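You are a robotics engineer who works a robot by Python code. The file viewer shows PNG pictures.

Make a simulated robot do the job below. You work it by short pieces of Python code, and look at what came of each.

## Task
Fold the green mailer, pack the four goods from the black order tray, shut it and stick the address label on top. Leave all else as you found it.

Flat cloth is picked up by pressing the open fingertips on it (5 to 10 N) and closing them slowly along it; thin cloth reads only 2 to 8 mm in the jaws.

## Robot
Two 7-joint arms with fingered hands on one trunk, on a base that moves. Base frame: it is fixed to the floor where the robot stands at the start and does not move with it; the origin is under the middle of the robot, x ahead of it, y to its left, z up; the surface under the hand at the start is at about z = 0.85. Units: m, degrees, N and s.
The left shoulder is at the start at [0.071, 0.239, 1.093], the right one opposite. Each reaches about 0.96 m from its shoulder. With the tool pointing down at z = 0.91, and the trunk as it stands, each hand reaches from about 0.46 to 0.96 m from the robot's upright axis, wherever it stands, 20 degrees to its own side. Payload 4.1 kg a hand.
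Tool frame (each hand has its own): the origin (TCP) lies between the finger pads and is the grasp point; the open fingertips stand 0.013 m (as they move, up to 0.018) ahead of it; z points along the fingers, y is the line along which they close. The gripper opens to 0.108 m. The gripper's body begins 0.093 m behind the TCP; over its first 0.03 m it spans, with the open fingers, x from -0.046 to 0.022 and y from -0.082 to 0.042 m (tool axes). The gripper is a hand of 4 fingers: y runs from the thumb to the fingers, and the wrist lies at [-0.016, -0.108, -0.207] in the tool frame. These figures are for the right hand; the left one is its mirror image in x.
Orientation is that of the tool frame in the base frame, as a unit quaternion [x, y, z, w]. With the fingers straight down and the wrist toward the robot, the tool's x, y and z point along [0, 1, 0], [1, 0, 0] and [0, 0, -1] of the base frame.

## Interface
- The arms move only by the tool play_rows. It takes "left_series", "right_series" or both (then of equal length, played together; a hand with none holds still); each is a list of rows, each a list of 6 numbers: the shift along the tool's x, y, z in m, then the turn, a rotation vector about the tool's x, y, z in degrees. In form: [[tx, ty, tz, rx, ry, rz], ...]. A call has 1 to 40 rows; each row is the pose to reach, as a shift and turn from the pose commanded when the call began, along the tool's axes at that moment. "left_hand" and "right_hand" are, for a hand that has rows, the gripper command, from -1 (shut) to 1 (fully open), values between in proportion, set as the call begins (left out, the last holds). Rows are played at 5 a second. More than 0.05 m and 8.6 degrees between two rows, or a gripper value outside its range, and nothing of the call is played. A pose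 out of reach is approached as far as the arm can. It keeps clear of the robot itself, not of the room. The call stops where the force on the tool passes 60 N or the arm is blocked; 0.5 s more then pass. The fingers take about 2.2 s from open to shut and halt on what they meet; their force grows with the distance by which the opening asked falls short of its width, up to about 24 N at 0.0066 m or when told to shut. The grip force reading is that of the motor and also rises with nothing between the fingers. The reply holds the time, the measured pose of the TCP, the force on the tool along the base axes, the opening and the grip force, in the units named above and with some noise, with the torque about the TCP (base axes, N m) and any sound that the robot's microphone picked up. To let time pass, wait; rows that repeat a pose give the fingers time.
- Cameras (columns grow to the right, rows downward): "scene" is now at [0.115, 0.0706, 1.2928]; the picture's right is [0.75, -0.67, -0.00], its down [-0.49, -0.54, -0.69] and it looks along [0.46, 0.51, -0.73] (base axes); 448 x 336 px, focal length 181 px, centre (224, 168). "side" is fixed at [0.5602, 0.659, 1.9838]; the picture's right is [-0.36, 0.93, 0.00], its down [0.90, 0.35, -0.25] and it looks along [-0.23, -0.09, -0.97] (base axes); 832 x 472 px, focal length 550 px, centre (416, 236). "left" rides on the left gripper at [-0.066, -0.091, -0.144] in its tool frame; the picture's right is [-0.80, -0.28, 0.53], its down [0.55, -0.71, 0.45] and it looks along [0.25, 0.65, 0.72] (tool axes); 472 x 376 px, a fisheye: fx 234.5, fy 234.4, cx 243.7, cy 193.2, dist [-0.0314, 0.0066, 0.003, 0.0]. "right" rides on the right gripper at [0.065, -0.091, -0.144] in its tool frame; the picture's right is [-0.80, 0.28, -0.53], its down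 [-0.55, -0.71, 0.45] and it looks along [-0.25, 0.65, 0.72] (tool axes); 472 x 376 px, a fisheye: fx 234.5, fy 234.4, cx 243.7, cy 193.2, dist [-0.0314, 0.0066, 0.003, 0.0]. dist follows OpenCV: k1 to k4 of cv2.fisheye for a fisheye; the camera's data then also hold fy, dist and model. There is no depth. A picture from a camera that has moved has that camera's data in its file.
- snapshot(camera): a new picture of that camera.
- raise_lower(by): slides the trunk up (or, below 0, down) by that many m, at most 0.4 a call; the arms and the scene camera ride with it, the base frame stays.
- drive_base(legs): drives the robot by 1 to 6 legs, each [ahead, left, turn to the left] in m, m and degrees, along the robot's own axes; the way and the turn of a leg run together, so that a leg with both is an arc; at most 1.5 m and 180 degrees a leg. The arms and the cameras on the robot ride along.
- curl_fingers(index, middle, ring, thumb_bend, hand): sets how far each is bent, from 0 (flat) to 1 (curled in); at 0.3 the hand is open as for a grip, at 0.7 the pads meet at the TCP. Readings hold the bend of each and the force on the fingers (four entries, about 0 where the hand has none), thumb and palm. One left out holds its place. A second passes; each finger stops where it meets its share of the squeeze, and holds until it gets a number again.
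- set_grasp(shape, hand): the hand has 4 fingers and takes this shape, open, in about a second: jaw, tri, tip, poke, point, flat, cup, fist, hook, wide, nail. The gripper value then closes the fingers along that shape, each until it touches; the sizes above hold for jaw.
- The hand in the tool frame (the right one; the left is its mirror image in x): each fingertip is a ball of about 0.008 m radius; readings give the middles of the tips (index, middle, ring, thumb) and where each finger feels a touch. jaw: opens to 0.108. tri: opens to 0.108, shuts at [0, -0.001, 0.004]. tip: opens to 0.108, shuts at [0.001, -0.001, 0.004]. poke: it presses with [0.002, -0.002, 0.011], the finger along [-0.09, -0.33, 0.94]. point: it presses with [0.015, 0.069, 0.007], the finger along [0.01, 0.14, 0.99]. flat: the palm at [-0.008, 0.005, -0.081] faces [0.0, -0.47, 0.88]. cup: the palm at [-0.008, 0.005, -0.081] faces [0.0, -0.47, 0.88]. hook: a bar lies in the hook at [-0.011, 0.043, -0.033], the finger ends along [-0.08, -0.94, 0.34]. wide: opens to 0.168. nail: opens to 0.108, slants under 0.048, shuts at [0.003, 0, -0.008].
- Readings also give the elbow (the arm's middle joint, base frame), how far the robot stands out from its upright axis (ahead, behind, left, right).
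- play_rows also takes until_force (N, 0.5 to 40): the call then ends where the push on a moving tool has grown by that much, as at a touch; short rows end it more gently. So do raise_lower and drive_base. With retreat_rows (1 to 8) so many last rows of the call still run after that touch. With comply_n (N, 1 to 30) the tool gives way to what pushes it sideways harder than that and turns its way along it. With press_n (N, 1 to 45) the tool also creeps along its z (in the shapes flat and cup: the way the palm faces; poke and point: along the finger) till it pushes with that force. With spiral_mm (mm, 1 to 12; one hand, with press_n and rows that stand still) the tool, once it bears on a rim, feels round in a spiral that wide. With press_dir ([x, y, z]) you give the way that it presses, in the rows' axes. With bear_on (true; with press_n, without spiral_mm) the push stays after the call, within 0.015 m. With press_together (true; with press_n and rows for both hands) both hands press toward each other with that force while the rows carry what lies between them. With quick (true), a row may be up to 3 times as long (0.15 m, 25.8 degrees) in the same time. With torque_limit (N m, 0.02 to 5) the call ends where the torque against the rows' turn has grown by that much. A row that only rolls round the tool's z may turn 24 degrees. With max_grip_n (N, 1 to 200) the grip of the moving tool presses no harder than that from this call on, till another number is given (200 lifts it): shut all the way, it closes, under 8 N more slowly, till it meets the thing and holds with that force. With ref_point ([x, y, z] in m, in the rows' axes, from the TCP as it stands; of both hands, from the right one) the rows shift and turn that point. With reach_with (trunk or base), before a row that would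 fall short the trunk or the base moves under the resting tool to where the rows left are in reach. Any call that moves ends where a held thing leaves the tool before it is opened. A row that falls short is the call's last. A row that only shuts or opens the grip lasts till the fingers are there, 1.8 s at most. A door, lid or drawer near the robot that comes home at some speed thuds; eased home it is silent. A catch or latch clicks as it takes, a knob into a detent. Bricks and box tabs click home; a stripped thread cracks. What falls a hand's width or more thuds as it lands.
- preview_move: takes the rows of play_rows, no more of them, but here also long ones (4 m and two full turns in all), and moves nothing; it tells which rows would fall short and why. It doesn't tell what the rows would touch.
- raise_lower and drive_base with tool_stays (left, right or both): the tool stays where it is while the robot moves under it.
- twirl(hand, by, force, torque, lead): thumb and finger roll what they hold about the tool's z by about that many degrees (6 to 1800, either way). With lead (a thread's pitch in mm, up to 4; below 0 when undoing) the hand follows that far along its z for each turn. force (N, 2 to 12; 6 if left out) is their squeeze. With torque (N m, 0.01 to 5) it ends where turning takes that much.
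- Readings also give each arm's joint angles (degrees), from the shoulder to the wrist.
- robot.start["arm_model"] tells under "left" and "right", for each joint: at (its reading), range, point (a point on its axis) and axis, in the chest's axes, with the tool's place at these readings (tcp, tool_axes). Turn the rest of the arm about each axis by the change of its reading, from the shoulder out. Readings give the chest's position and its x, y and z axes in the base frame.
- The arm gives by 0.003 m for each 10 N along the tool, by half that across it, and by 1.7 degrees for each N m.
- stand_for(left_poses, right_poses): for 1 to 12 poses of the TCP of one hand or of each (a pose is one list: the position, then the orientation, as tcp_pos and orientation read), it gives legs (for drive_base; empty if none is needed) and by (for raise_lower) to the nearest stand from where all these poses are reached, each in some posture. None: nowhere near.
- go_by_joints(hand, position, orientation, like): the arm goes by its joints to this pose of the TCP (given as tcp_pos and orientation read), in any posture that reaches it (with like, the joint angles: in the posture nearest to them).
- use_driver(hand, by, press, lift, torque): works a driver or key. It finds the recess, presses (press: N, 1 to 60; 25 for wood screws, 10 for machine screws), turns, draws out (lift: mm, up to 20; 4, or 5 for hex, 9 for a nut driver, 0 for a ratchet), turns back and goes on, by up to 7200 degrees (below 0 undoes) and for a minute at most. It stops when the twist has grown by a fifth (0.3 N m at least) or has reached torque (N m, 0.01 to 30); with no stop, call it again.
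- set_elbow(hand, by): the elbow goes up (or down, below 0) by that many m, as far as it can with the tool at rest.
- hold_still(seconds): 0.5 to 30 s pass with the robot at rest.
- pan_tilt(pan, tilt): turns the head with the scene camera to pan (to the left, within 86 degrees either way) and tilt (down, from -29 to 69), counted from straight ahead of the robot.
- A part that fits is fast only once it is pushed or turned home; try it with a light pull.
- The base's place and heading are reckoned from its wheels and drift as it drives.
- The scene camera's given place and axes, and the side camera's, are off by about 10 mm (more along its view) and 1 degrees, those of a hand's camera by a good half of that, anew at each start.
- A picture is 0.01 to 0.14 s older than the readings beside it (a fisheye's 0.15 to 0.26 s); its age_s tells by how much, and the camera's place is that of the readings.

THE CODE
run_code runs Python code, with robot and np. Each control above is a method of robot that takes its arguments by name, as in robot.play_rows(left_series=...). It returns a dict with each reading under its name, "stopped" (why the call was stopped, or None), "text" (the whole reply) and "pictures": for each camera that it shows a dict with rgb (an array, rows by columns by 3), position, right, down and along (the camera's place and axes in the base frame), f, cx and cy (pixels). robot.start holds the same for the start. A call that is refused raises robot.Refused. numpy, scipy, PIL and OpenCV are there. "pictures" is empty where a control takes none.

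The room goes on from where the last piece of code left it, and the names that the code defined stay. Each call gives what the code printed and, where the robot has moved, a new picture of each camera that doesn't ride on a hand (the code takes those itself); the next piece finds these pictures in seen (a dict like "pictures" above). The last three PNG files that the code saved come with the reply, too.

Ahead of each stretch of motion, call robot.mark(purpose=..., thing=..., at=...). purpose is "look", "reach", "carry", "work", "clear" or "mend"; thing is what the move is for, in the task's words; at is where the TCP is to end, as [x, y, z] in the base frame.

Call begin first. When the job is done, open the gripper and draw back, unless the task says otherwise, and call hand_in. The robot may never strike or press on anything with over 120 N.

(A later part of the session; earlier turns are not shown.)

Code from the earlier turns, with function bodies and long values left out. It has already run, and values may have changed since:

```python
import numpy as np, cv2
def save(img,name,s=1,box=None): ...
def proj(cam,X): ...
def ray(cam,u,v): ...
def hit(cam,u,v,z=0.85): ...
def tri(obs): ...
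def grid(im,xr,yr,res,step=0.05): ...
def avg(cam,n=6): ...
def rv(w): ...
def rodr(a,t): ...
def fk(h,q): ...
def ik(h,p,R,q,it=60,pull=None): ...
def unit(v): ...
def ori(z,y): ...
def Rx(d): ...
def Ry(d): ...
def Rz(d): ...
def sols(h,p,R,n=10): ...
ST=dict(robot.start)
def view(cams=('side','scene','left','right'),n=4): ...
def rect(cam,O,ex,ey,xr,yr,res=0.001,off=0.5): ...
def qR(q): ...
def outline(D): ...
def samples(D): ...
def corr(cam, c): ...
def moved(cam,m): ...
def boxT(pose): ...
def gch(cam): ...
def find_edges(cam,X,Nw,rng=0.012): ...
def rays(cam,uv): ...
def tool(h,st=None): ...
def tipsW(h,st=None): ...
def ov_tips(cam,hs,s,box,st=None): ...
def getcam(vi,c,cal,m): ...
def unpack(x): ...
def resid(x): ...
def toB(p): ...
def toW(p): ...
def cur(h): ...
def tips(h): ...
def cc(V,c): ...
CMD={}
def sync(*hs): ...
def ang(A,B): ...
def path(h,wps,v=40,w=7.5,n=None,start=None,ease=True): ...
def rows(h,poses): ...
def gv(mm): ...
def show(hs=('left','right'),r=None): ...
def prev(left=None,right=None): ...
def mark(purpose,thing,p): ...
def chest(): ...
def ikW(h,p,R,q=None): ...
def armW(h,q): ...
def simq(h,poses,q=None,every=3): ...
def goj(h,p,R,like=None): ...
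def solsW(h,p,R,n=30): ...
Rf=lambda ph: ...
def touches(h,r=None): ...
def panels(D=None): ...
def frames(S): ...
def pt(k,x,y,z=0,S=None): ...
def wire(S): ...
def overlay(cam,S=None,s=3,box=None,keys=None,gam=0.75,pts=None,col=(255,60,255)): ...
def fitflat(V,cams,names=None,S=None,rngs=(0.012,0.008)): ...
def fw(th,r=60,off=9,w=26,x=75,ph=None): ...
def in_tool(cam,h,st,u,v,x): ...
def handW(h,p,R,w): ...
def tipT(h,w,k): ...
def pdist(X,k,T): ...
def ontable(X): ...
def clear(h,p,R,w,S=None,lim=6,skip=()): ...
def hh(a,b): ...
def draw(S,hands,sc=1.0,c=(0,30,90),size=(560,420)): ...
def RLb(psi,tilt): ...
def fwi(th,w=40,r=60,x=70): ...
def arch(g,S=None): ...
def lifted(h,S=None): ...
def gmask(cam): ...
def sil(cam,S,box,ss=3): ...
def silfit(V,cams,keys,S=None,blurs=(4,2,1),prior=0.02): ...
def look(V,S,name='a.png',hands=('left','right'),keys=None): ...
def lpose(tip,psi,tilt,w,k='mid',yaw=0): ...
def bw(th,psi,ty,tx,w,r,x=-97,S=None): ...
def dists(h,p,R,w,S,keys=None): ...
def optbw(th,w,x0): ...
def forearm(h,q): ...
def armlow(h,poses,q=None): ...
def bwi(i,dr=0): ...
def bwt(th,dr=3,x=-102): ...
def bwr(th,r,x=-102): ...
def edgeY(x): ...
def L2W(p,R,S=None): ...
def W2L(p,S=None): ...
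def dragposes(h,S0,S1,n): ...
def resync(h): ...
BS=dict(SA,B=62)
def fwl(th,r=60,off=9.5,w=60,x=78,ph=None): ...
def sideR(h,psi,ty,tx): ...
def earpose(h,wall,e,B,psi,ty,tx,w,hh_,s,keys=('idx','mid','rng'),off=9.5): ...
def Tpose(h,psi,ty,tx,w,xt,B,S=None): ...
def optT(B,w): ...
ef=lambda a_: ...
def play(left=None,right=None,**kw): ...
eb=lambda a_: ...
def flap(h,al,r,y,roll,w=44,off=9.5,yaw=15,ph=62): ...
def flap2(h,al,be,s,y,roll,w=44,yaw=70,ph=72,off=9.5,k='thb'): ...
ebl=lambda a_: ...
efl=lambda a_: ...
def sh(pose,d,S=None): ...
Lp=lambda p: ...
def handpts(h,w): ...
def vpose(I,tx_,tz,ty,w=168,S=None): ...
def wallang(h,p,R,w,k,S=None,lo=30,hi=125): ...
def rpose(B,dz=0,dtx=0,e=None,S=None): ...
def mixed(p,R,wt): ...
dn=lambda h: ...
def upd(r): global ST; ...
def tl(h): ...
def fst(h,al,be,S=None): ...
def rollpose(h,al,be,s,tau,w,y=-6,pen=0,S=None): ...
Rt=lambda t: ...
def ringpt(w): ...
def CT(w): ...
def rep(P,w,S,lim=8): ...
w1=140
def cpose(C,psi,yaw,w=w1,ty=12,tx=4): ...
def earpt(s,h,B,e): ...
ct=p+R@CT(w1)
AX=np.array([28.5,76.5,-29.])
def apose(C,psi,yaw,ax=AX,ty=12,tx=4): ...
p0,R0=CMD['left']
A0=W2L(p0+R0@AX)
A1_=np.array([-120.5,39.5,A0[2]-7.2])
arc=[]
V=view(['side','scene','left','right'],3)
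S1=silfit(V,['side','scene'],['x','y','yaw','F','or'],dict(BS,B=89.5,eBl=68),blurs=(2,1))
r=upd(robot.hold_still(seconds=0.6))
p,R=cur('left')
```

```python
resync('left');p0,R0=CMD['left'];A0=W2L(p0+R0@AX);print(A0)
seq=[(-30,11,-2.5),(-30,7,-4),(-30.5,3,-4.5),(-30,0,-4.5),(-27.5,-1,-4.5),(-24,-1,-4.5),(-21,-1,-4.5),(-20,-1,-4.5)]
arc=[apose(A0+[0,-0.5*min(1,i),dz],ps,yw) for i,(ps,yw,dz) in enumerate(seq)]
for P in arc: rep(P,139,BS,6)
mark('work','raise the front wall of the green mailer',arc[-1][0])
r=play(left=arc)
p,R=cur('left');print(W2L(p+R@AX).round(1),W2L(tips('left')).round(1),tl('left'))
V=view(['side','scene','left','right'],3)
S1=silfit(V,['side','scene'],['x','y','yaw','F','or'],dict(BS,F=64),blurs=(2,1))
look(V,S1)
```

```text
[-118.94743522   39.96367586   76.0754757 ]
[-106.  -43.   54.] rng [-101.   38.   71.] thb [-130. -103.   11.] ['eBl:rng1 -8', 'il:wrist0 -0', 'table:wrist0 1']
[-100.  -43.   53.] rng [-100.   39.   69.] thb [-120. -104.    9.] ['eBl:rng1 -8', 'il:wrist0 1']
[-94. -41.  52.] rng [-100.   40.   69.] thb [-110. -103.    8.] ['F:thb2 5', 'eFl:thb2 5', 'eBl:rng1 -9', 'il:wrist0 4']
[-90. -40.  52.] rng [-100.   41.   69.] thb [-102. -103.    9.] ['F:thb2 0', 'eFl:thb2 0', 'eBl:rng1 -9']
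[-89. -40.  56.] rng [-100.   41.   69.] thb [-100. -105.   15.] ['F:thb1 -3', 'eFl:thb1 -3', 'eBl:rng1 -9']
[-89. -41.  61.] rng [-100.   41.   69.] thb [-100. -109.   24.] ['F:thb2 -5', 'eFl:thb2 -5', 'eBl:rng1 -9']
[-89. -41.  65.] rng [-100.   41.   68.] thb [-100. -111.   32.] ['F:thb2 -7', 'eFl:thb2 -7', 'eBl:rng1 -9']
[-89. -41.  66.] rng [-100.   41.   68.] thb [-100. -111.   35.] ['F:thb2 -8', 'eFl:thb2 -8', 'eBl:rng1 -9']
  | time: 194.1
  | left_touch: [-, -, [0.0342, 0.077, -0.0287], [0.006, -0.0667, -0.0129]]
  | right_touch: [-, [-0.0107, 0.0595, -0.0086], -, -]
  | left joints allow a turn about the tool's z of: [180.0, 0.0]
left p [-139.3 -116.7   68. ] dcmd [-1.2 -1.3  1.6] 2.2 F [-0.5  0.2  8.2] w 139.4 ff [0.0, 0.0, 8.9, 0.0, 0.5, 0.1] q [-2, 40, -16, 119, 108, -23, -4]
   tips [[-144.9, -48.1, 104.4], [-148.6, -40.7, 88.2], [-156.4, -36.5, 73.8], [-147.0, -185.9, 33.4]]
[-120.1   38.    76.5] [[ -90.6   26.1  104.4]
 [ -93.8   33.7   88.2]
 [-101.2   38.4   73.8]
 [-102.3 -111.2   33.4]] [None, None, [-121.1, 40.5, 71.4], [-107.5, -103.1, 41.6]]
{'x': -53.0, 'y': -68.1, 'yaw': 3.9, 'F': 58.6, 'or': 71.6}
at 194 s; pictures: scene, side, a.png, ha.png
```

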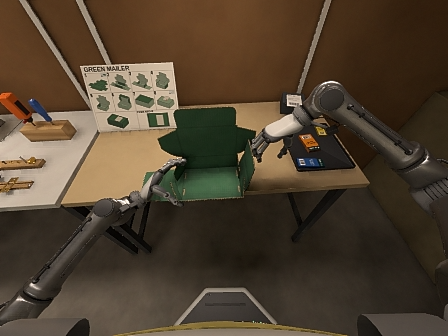

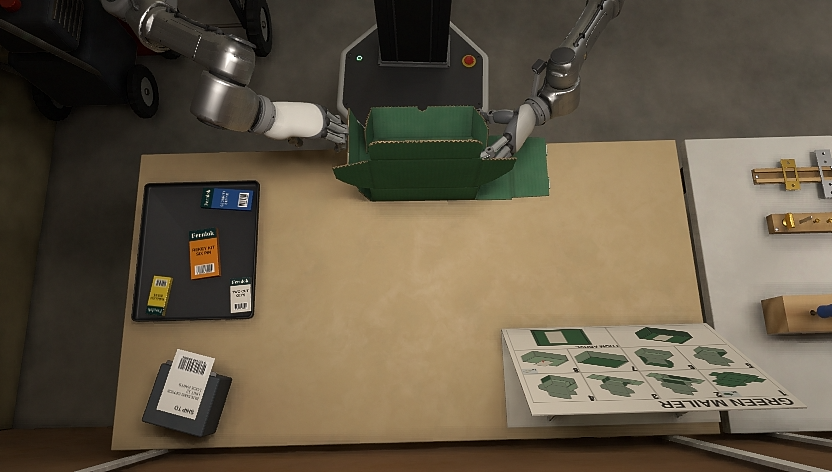

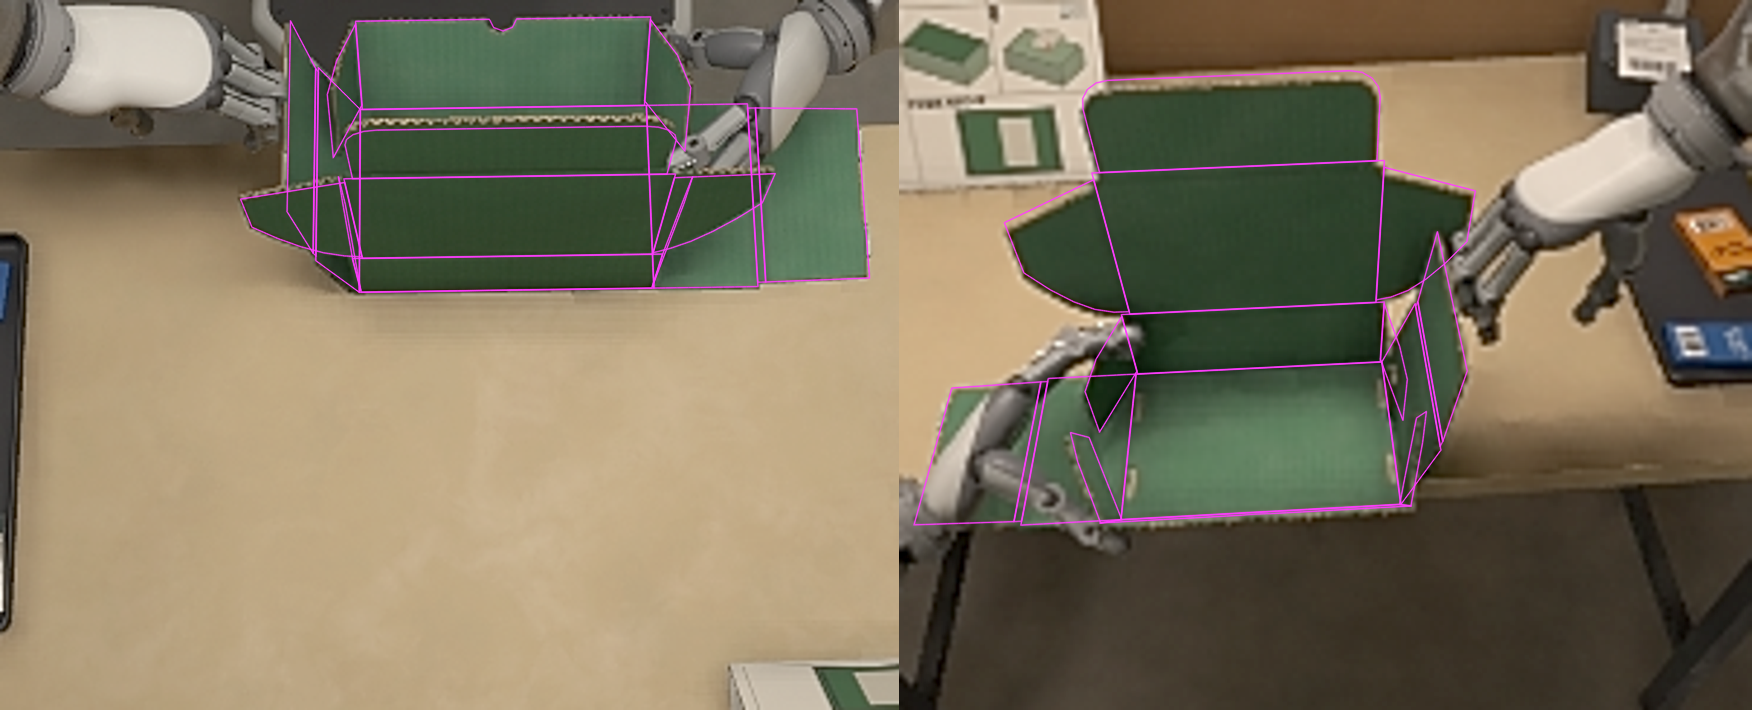

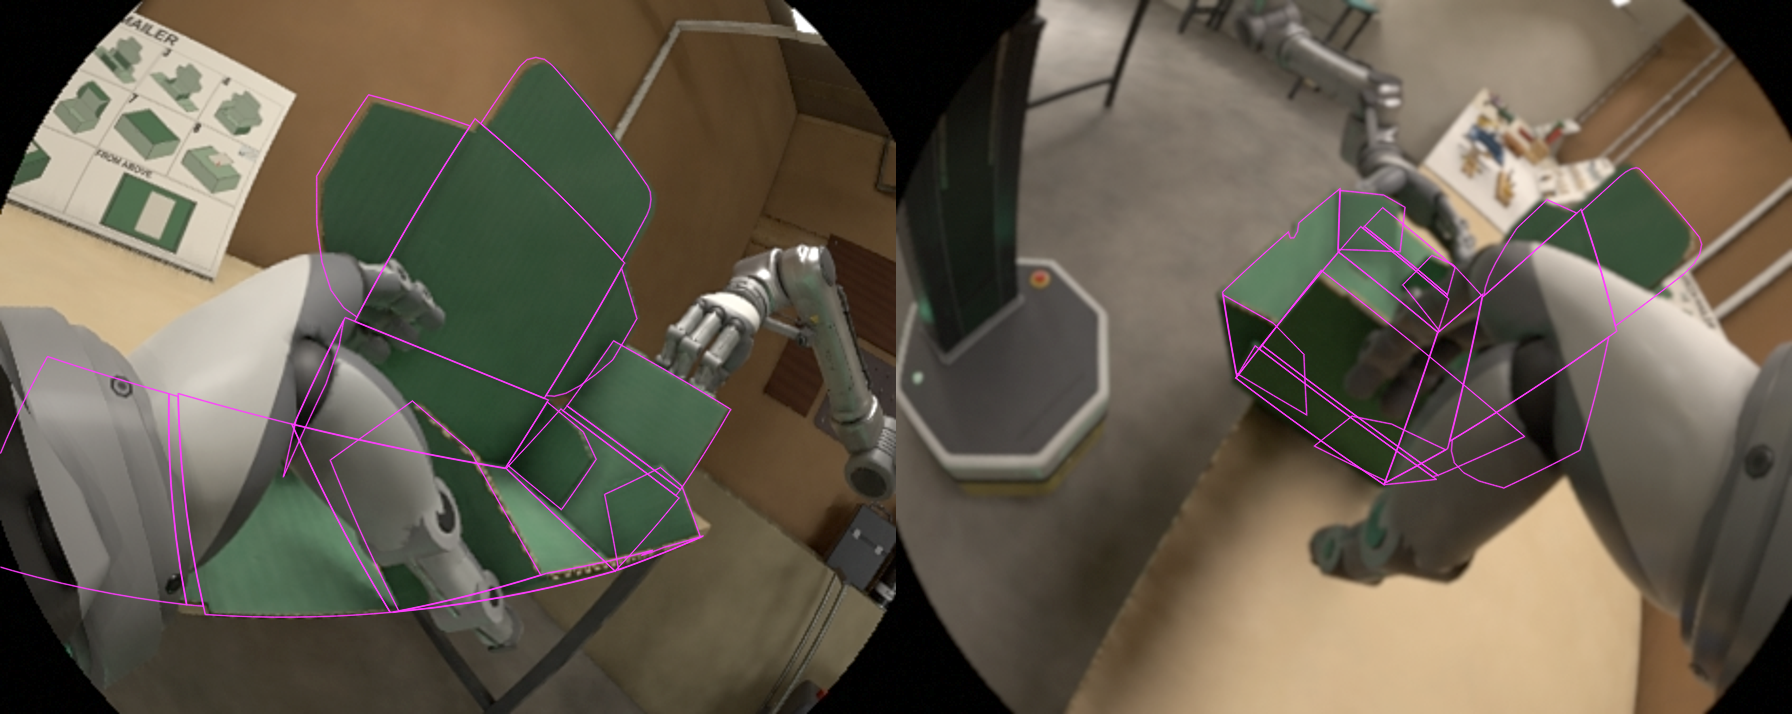

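```python
BS.update({k:S1[k] for k in('x','y','yaw','F','or')})
AXw=lambda w:np.array([28.5,76.5,-29.])+(139-w)/26.*np.array([0.2,-14.5,7.])+np.array([0,0,1.5*(139-w)*(w-113)/169.])
Ac=W2L(CMD['left'][0]+CMD['left'][1]@AX);print(Ac)
def closestep(w0,w1_,ps0,ps1,yw0,yw1):
    out=[]
    for f,g in((.4,0),(.8,.3),(1,.8),(1,1)):
        P=apose(Ac,ps0+f*(ps1-ps0),yw0+f*(yw1-yw0),AXw(w0+f*(w1_-w0)));Pz=apose(Ac,ps0+f*(ps1-ps0),yw0+f*(yw1-yw0),AXw(w0+g*(w1_-w0)))
        out.append((np.r_[P[0][:2],Pz[0][2]],P[1]))
    return play(left=out,left_hand=w1_/84-1)
for w_,ps,yw in((126,-19.3,-1.5),(114,-18.5,-2)):
    P=apose(Ac+[-1,-2,5],ps-2,yw+1,AXw(w_));rep(P,w_,dict(BS,F=89),0);print(wallang('left',*P,w_,'F',hi=100))
r=closestep(139,126,-20,-19.3,-1,-1.5);print(W2L(tips('left')).round(1),tl('left'))
V=view(['side','scene','left','right'],2)
S1=silfit(V,['side','scene'],['x','y','yaw','F'],dict(BS,F=73),blurs=(2,1))
look(V,S1)
```

```text
[-118.69642126   39.53491412   71.5754757 ]
[-94. -37.  73.] rng [-102.   39.   74.] thb [-102. -100.   42.] ['eBl:rng1 -7']
(np.float64(74.5), 'thb2')
[-95. -30.  77.] rng [-101.   40.   74.] thb [-100.  -89.   49.] ['eBl:rng1 -7']
(np.float64(87.0), 'thb2')
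  | time: 195.3
  | left_touch: [-, -, [0.031, 0.0697, -0.0252], [0.0071, -0.038, 0.0047]]
  | right_touch: [-, [-0.0099, 0.0596, -0.0095], -, -]
  | left joints allow a turn about the tool's z of: [180.0, 0.0]
left p [-142.9 -111.    72.2] dcmd [-0.4 -2.2  1.4] 1.5 F [ 0.7 -1.4  6.2] w 107.9 ff [0.0, 0.1, 7.8, 0.1, 3.9, 0.1] q [-1, 42, -18, 118, 109, -21, -2]
   tips [[-135.8, -65.5, 95.5], [-144.1, -52.2, 82.9], [-154.1, -37.2, 75.2], [-138.9, -150.0, 51.6]]
[[-82.4   8.2  95.5]
 [-89.8  22.   82.9]
 [-98.7  37.7  75.2]
 [-91.2 -75.9  51.6]] [None, None, [-121.0, 38.5, 73.2], [-91.4, -69.7, 51.8]]
{'x': -53.2, 'y': -61.4, 'yaw': 5.5, 'F': 94.6}
at 195 s; pictures: scene, side, a.png, ha.png
```

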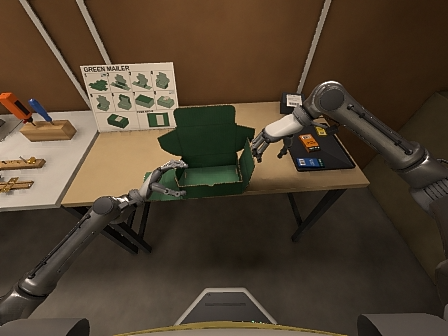

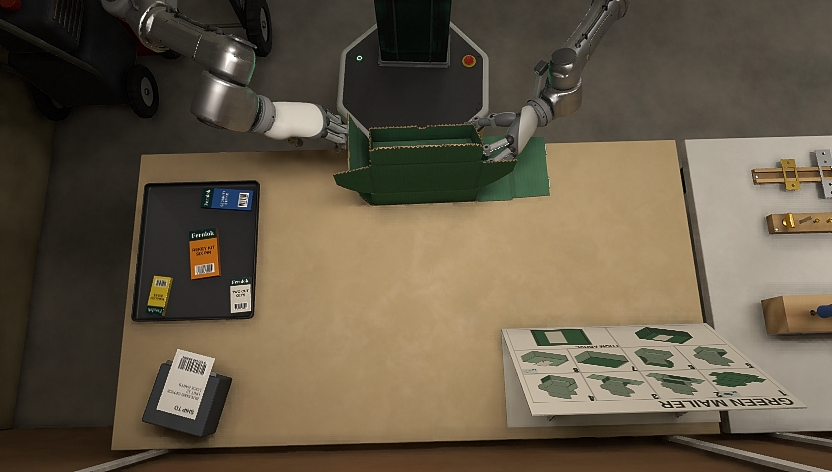

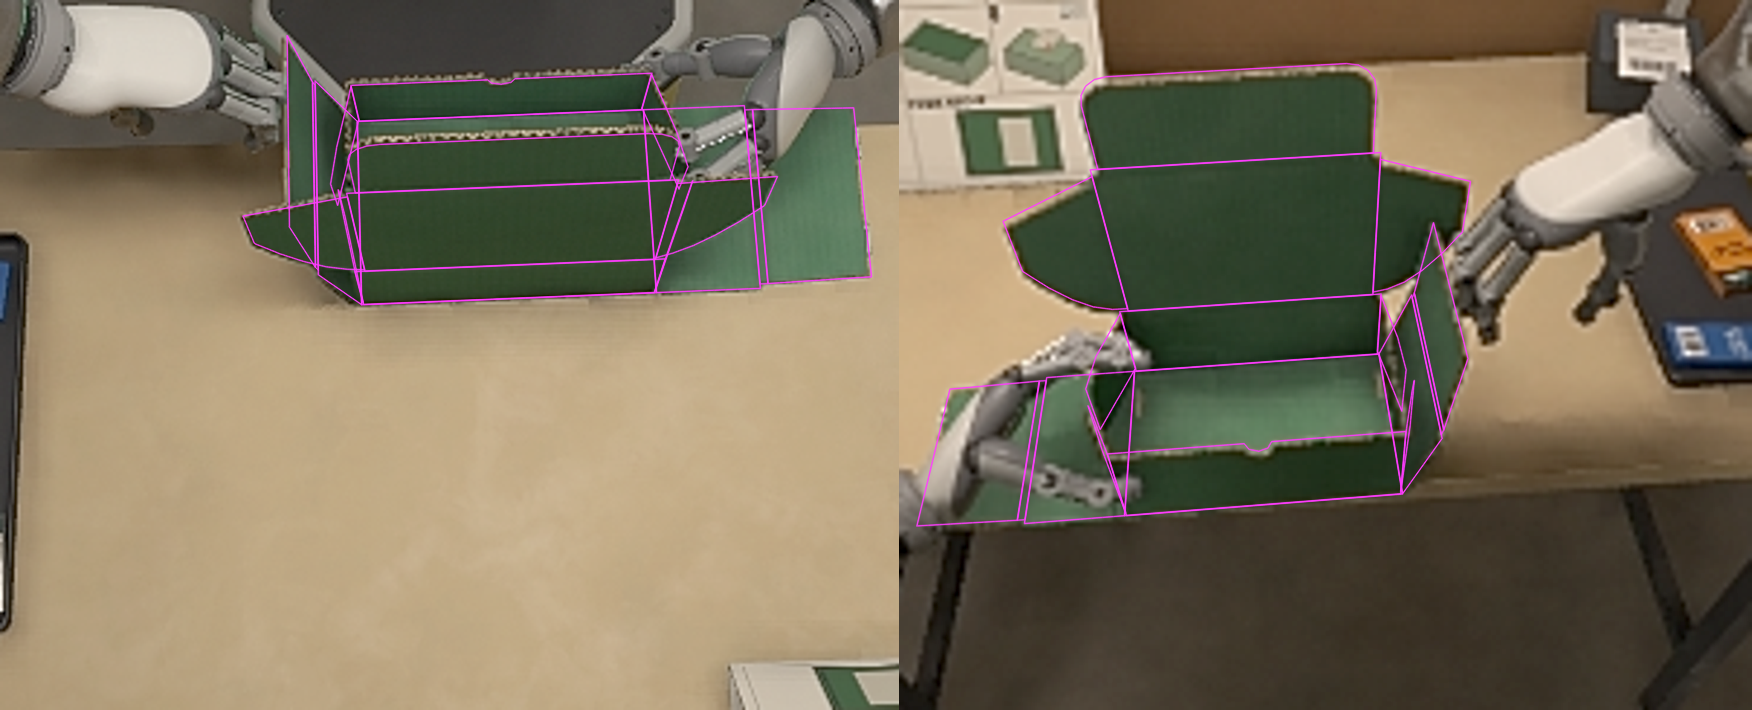

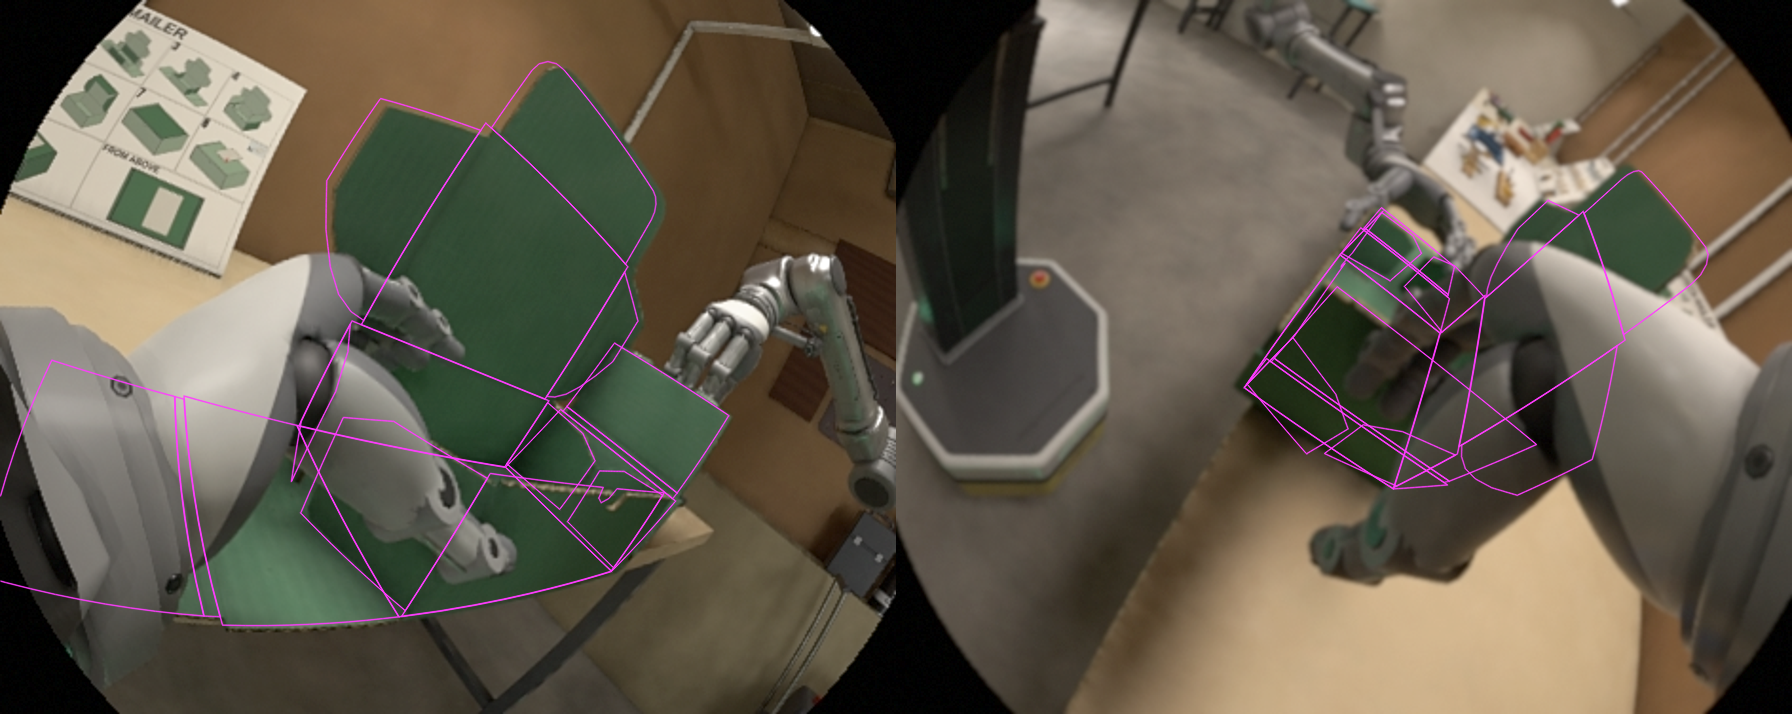

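```python
V=view(['side','scene','left','right'],8)
S1=silfit(V,['side','scene'],['x','y','yaw','F','B','or','sr'],dict(S1,F=91,B=90.5,eFr=87,eBr=87),blurs=(2,1))
S2=dict(S1,F=90)
save(np.vstack([overlay(cc(V,'side'),S2,7,(335,110,560,215),keys=['base','F','B','ol','il','or','ir']),overlay(cc(V,'scene'),S2,13,(140,140,261,205),keys=['base','F','B','ol','il','or','ir'])[:,:1575][:, :1573].repeat(1,0) if False else np.pad(overlay(cc(V,'scene'),S2,13,(140,140,261,205),keys=['base','F','B','ol','il','or','ir']),((0,0),(0,2),(0,0)))]),'d.png')
save(overlay(cc(V,'right'),S2,6,(150,90,300,270),keys=['base','F','B','or','ir']),'e.png');save(overlay(cc(V,'left'),S2,6,(230,170,390,330),keys=['base','F','B','or','ir']),'f.png')
```

```text
{'x': -52.4, 'y': -60.7, 'yaw': 5.8, 'F': 94.2, 'B': 92.0, 'or': 72.7, 'sr': 5.0}
at 195 s; pictures: d.png, e.png, f.png
```

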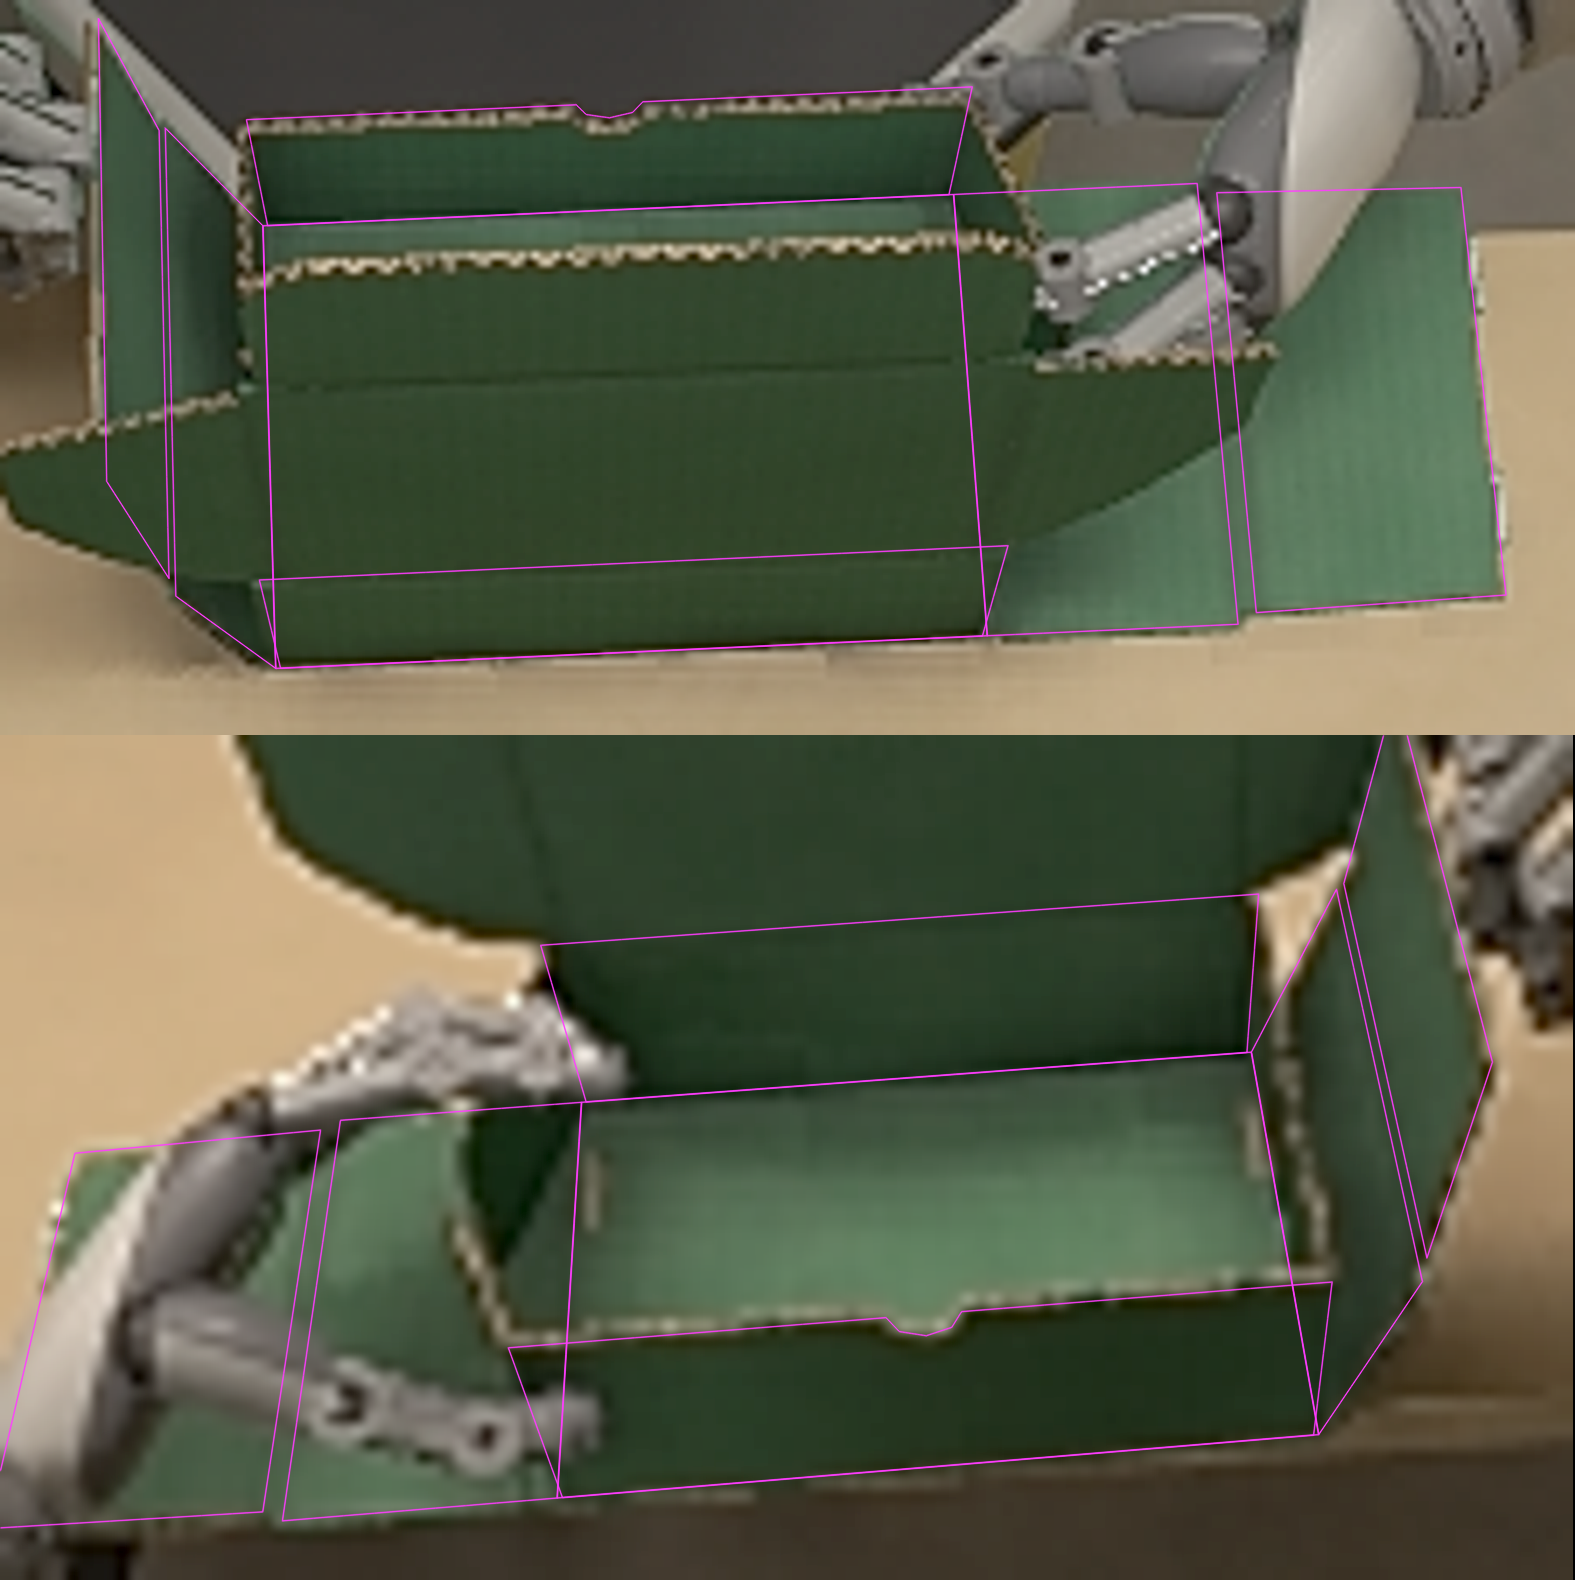

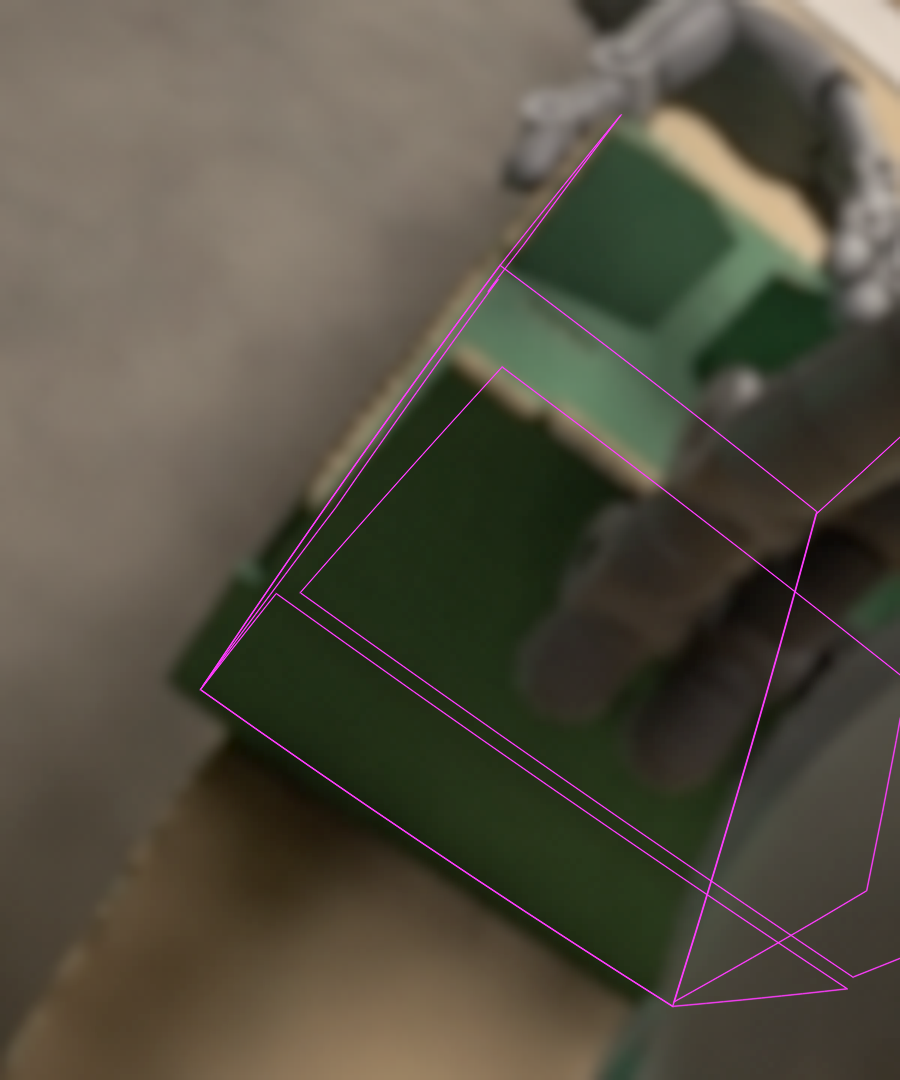

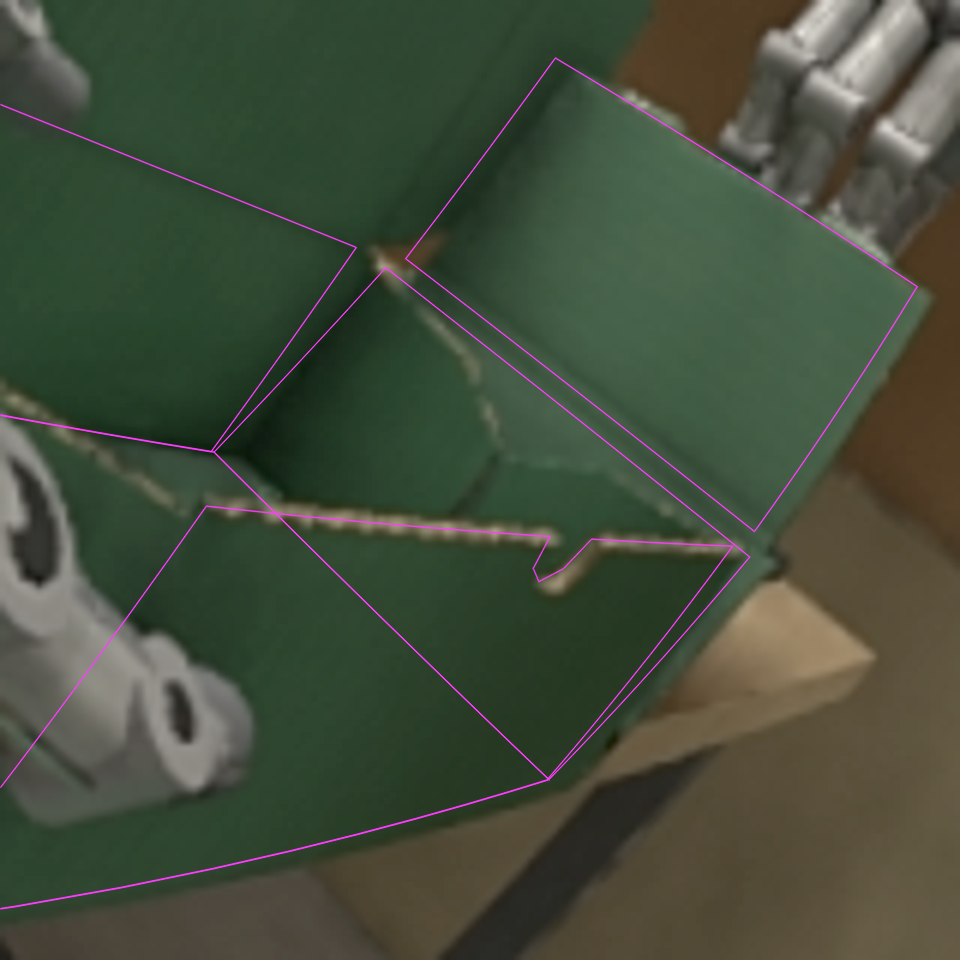

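```python
BS.update(x=-52.6,y=-61.6,yaw=5.5,F=92.5,B=91.5,eFr=88,eBr=88,**{'or':72.5})
print(W2L(CMD['right'][0]).round(1),ST['left_bend'])
F2=[rollpose('right',*a) for a in[(82,10,58,4,60),(89.3,22,57,3,60),(89.3,42,56,1,60),(89.3,62,55,0,60),(89.3,78,54,0,60)]]
print([W2L(P[0]).round().tolist() for P in F2])
pF=path('right',F2,v=14);print(len(pF))
mark('work','fold the right inner wall of the green mailer over the ears',F2[-1][0])
r=play(right=pF);show(('left',));print(tl('left'),tl('right'))
V=view(['side','scene','left','right'],3)
S1=silfit(V,['side','scene'],['x','y','yaw'],fst('right',89.3,78),blurs=(2,1))
look(V,S1)
```

```text
[209.  -20.9 145.1] [0.37, 0.33, 0.25, 0.33]
[[180.0, -6.0, 144.0], [142.0, -6.0, 145.0], [118.0, -6.0, 136.0], [103.0, -6.0, 122.0], [95.0, -6.0, 108.0]]
12
STOPPED: stopped in row 12 (left hand): the held thing left the tool; the commanded pose is now the measured one
  | time: 198.1
  | right_touch: [-, [-0.0096, 0.06, -0.0019], -, -]
  | right joints allow a turn about the tool's z of: [160.0, -170.0]
  | stopped in row 12 (left hand): the held thing left the tool; the commanded pose is now the measured one
right p [ 47.1 -59.  118.8] dcmd [0. 0. 0.] 0.0 F [1.9 0.6 1.1] w 61.3 ff [0.0, 1.0, 0.0, 0.1, 0.0, 0.0] q [51, 40, -42, 112, 84, -77, -25]
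   tips [[9.7, -70.6, 114.2], [8.3, -53.5, 113.1], [6.5, -34.3, 119.0], [84.9, -52.4, 114.9]]
left p [-143.2 -109.6   69.2] dcmd [-0.7 -0.8 -1.6] 0.3 F [-0.7  0.7  0.1] w 117.2 ff [0.0, 0.0, 0.1, 0.0, 0.1, 0.1] q [-1, 42, -19, 118, 109, -20, -1]
   tips [[-140.0, -52.0, 95.5], [-145.7, -43.3, 82.2], [-153.7, -36.3, 66.4], [-144.2, -170.7, 40.8]]
[] [None, [39.6, 2.9, 120.7], None, None]
{'x': -94.4, 'y': -57.2, 'yaw': 1.3}
at 198 s; pictures: scene, side, a.png, ha.png
```

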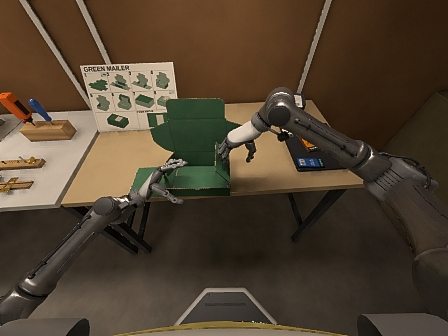

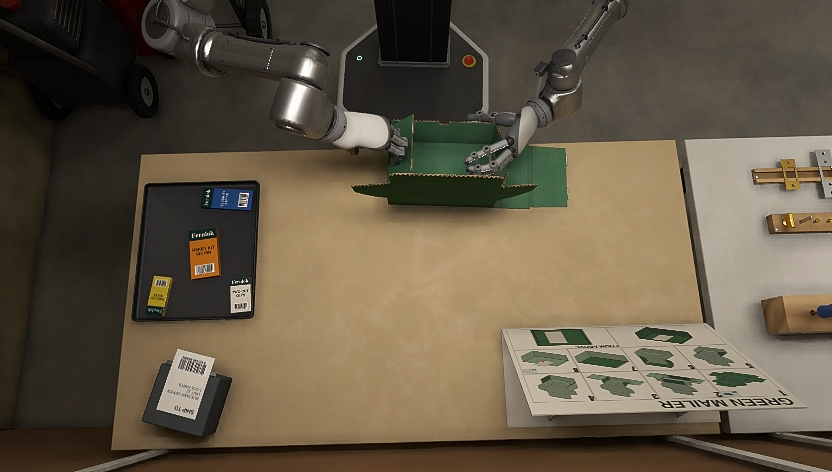

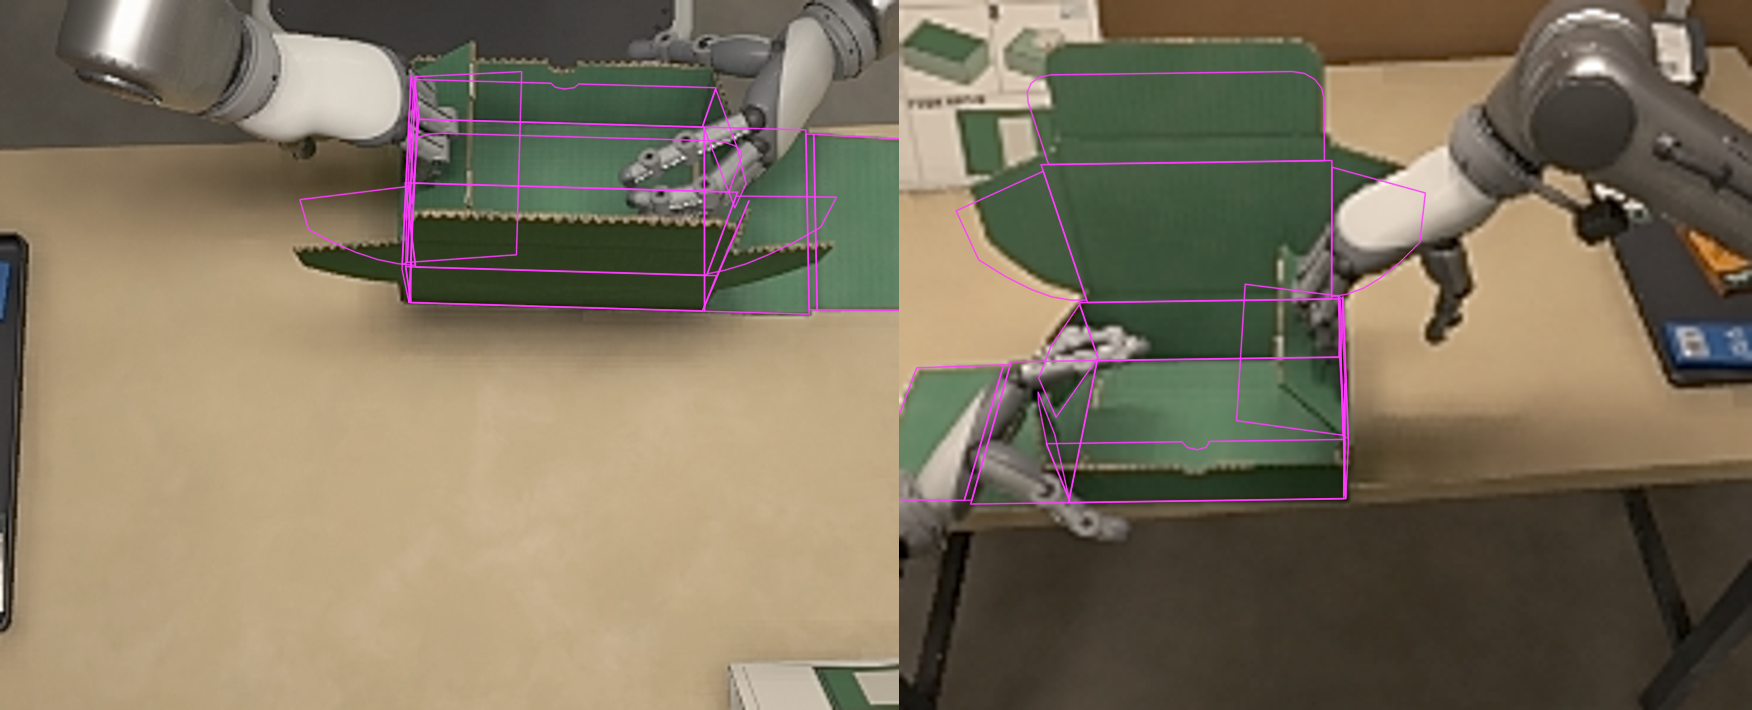

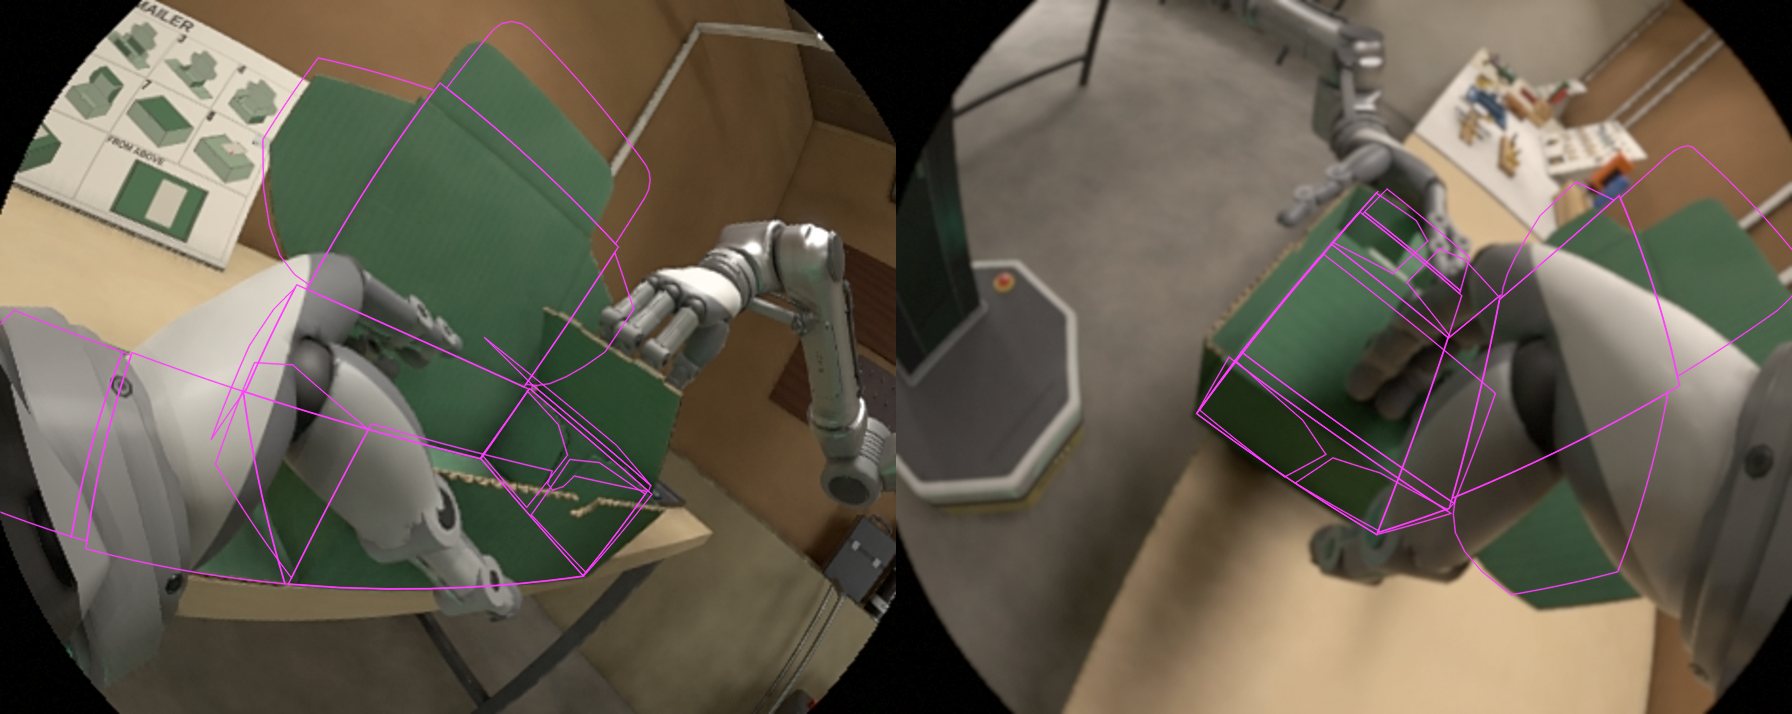

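```python
V=view(['side','scene','left','right'],8)
S1=dict(fst('right',89.3,40),x=-94.4,y=-57.2,yaw=1.3,F=80,B=83,eFl=72,eBl=66,eFr=90,eBr=90)
S1=silfit(V,['side','scene'],['x','y','yaw','F','B'],S1,blurs=(2,1))
BS.update(S1)
save(np.vstack([overlay(cc(V,'side'),S1,6.5,(340,110,580,220)),overlay(cc(V,'scene'),S1,13,(130,125,250,205))]),'d.png')
save(overlay(cc(V,'right'),S1,5,(140,80,320,290)),'e.png');save(overlay(cc(V,'left'),S1,6,(220,140,390,330)),'f.png')
print(W2L(tips('left')).round(1),W2L(tips('right')).round(1),tl('right'))
```

```text
{'x': -93.7, 'y': -57.2, 'yaw': 1.3, 'F': 81.6, 'B': 81.9}
[[ -46.2    6.2   95.5]
 [ -51.6   15.1   82.2]
 [ -59.6   22.2   66.4]
 [ -53.  -112.3   40.8]] [[103.1 -15.7 114.2]
 [102.    1.4 113.1]
 [100.7  20.6 119. ]
 [178.7   0.7 114.9]] [None, [80.2, 0.5, 120.7], None, None]
at 198 s; pictures: d.png, e.png, f.png
```

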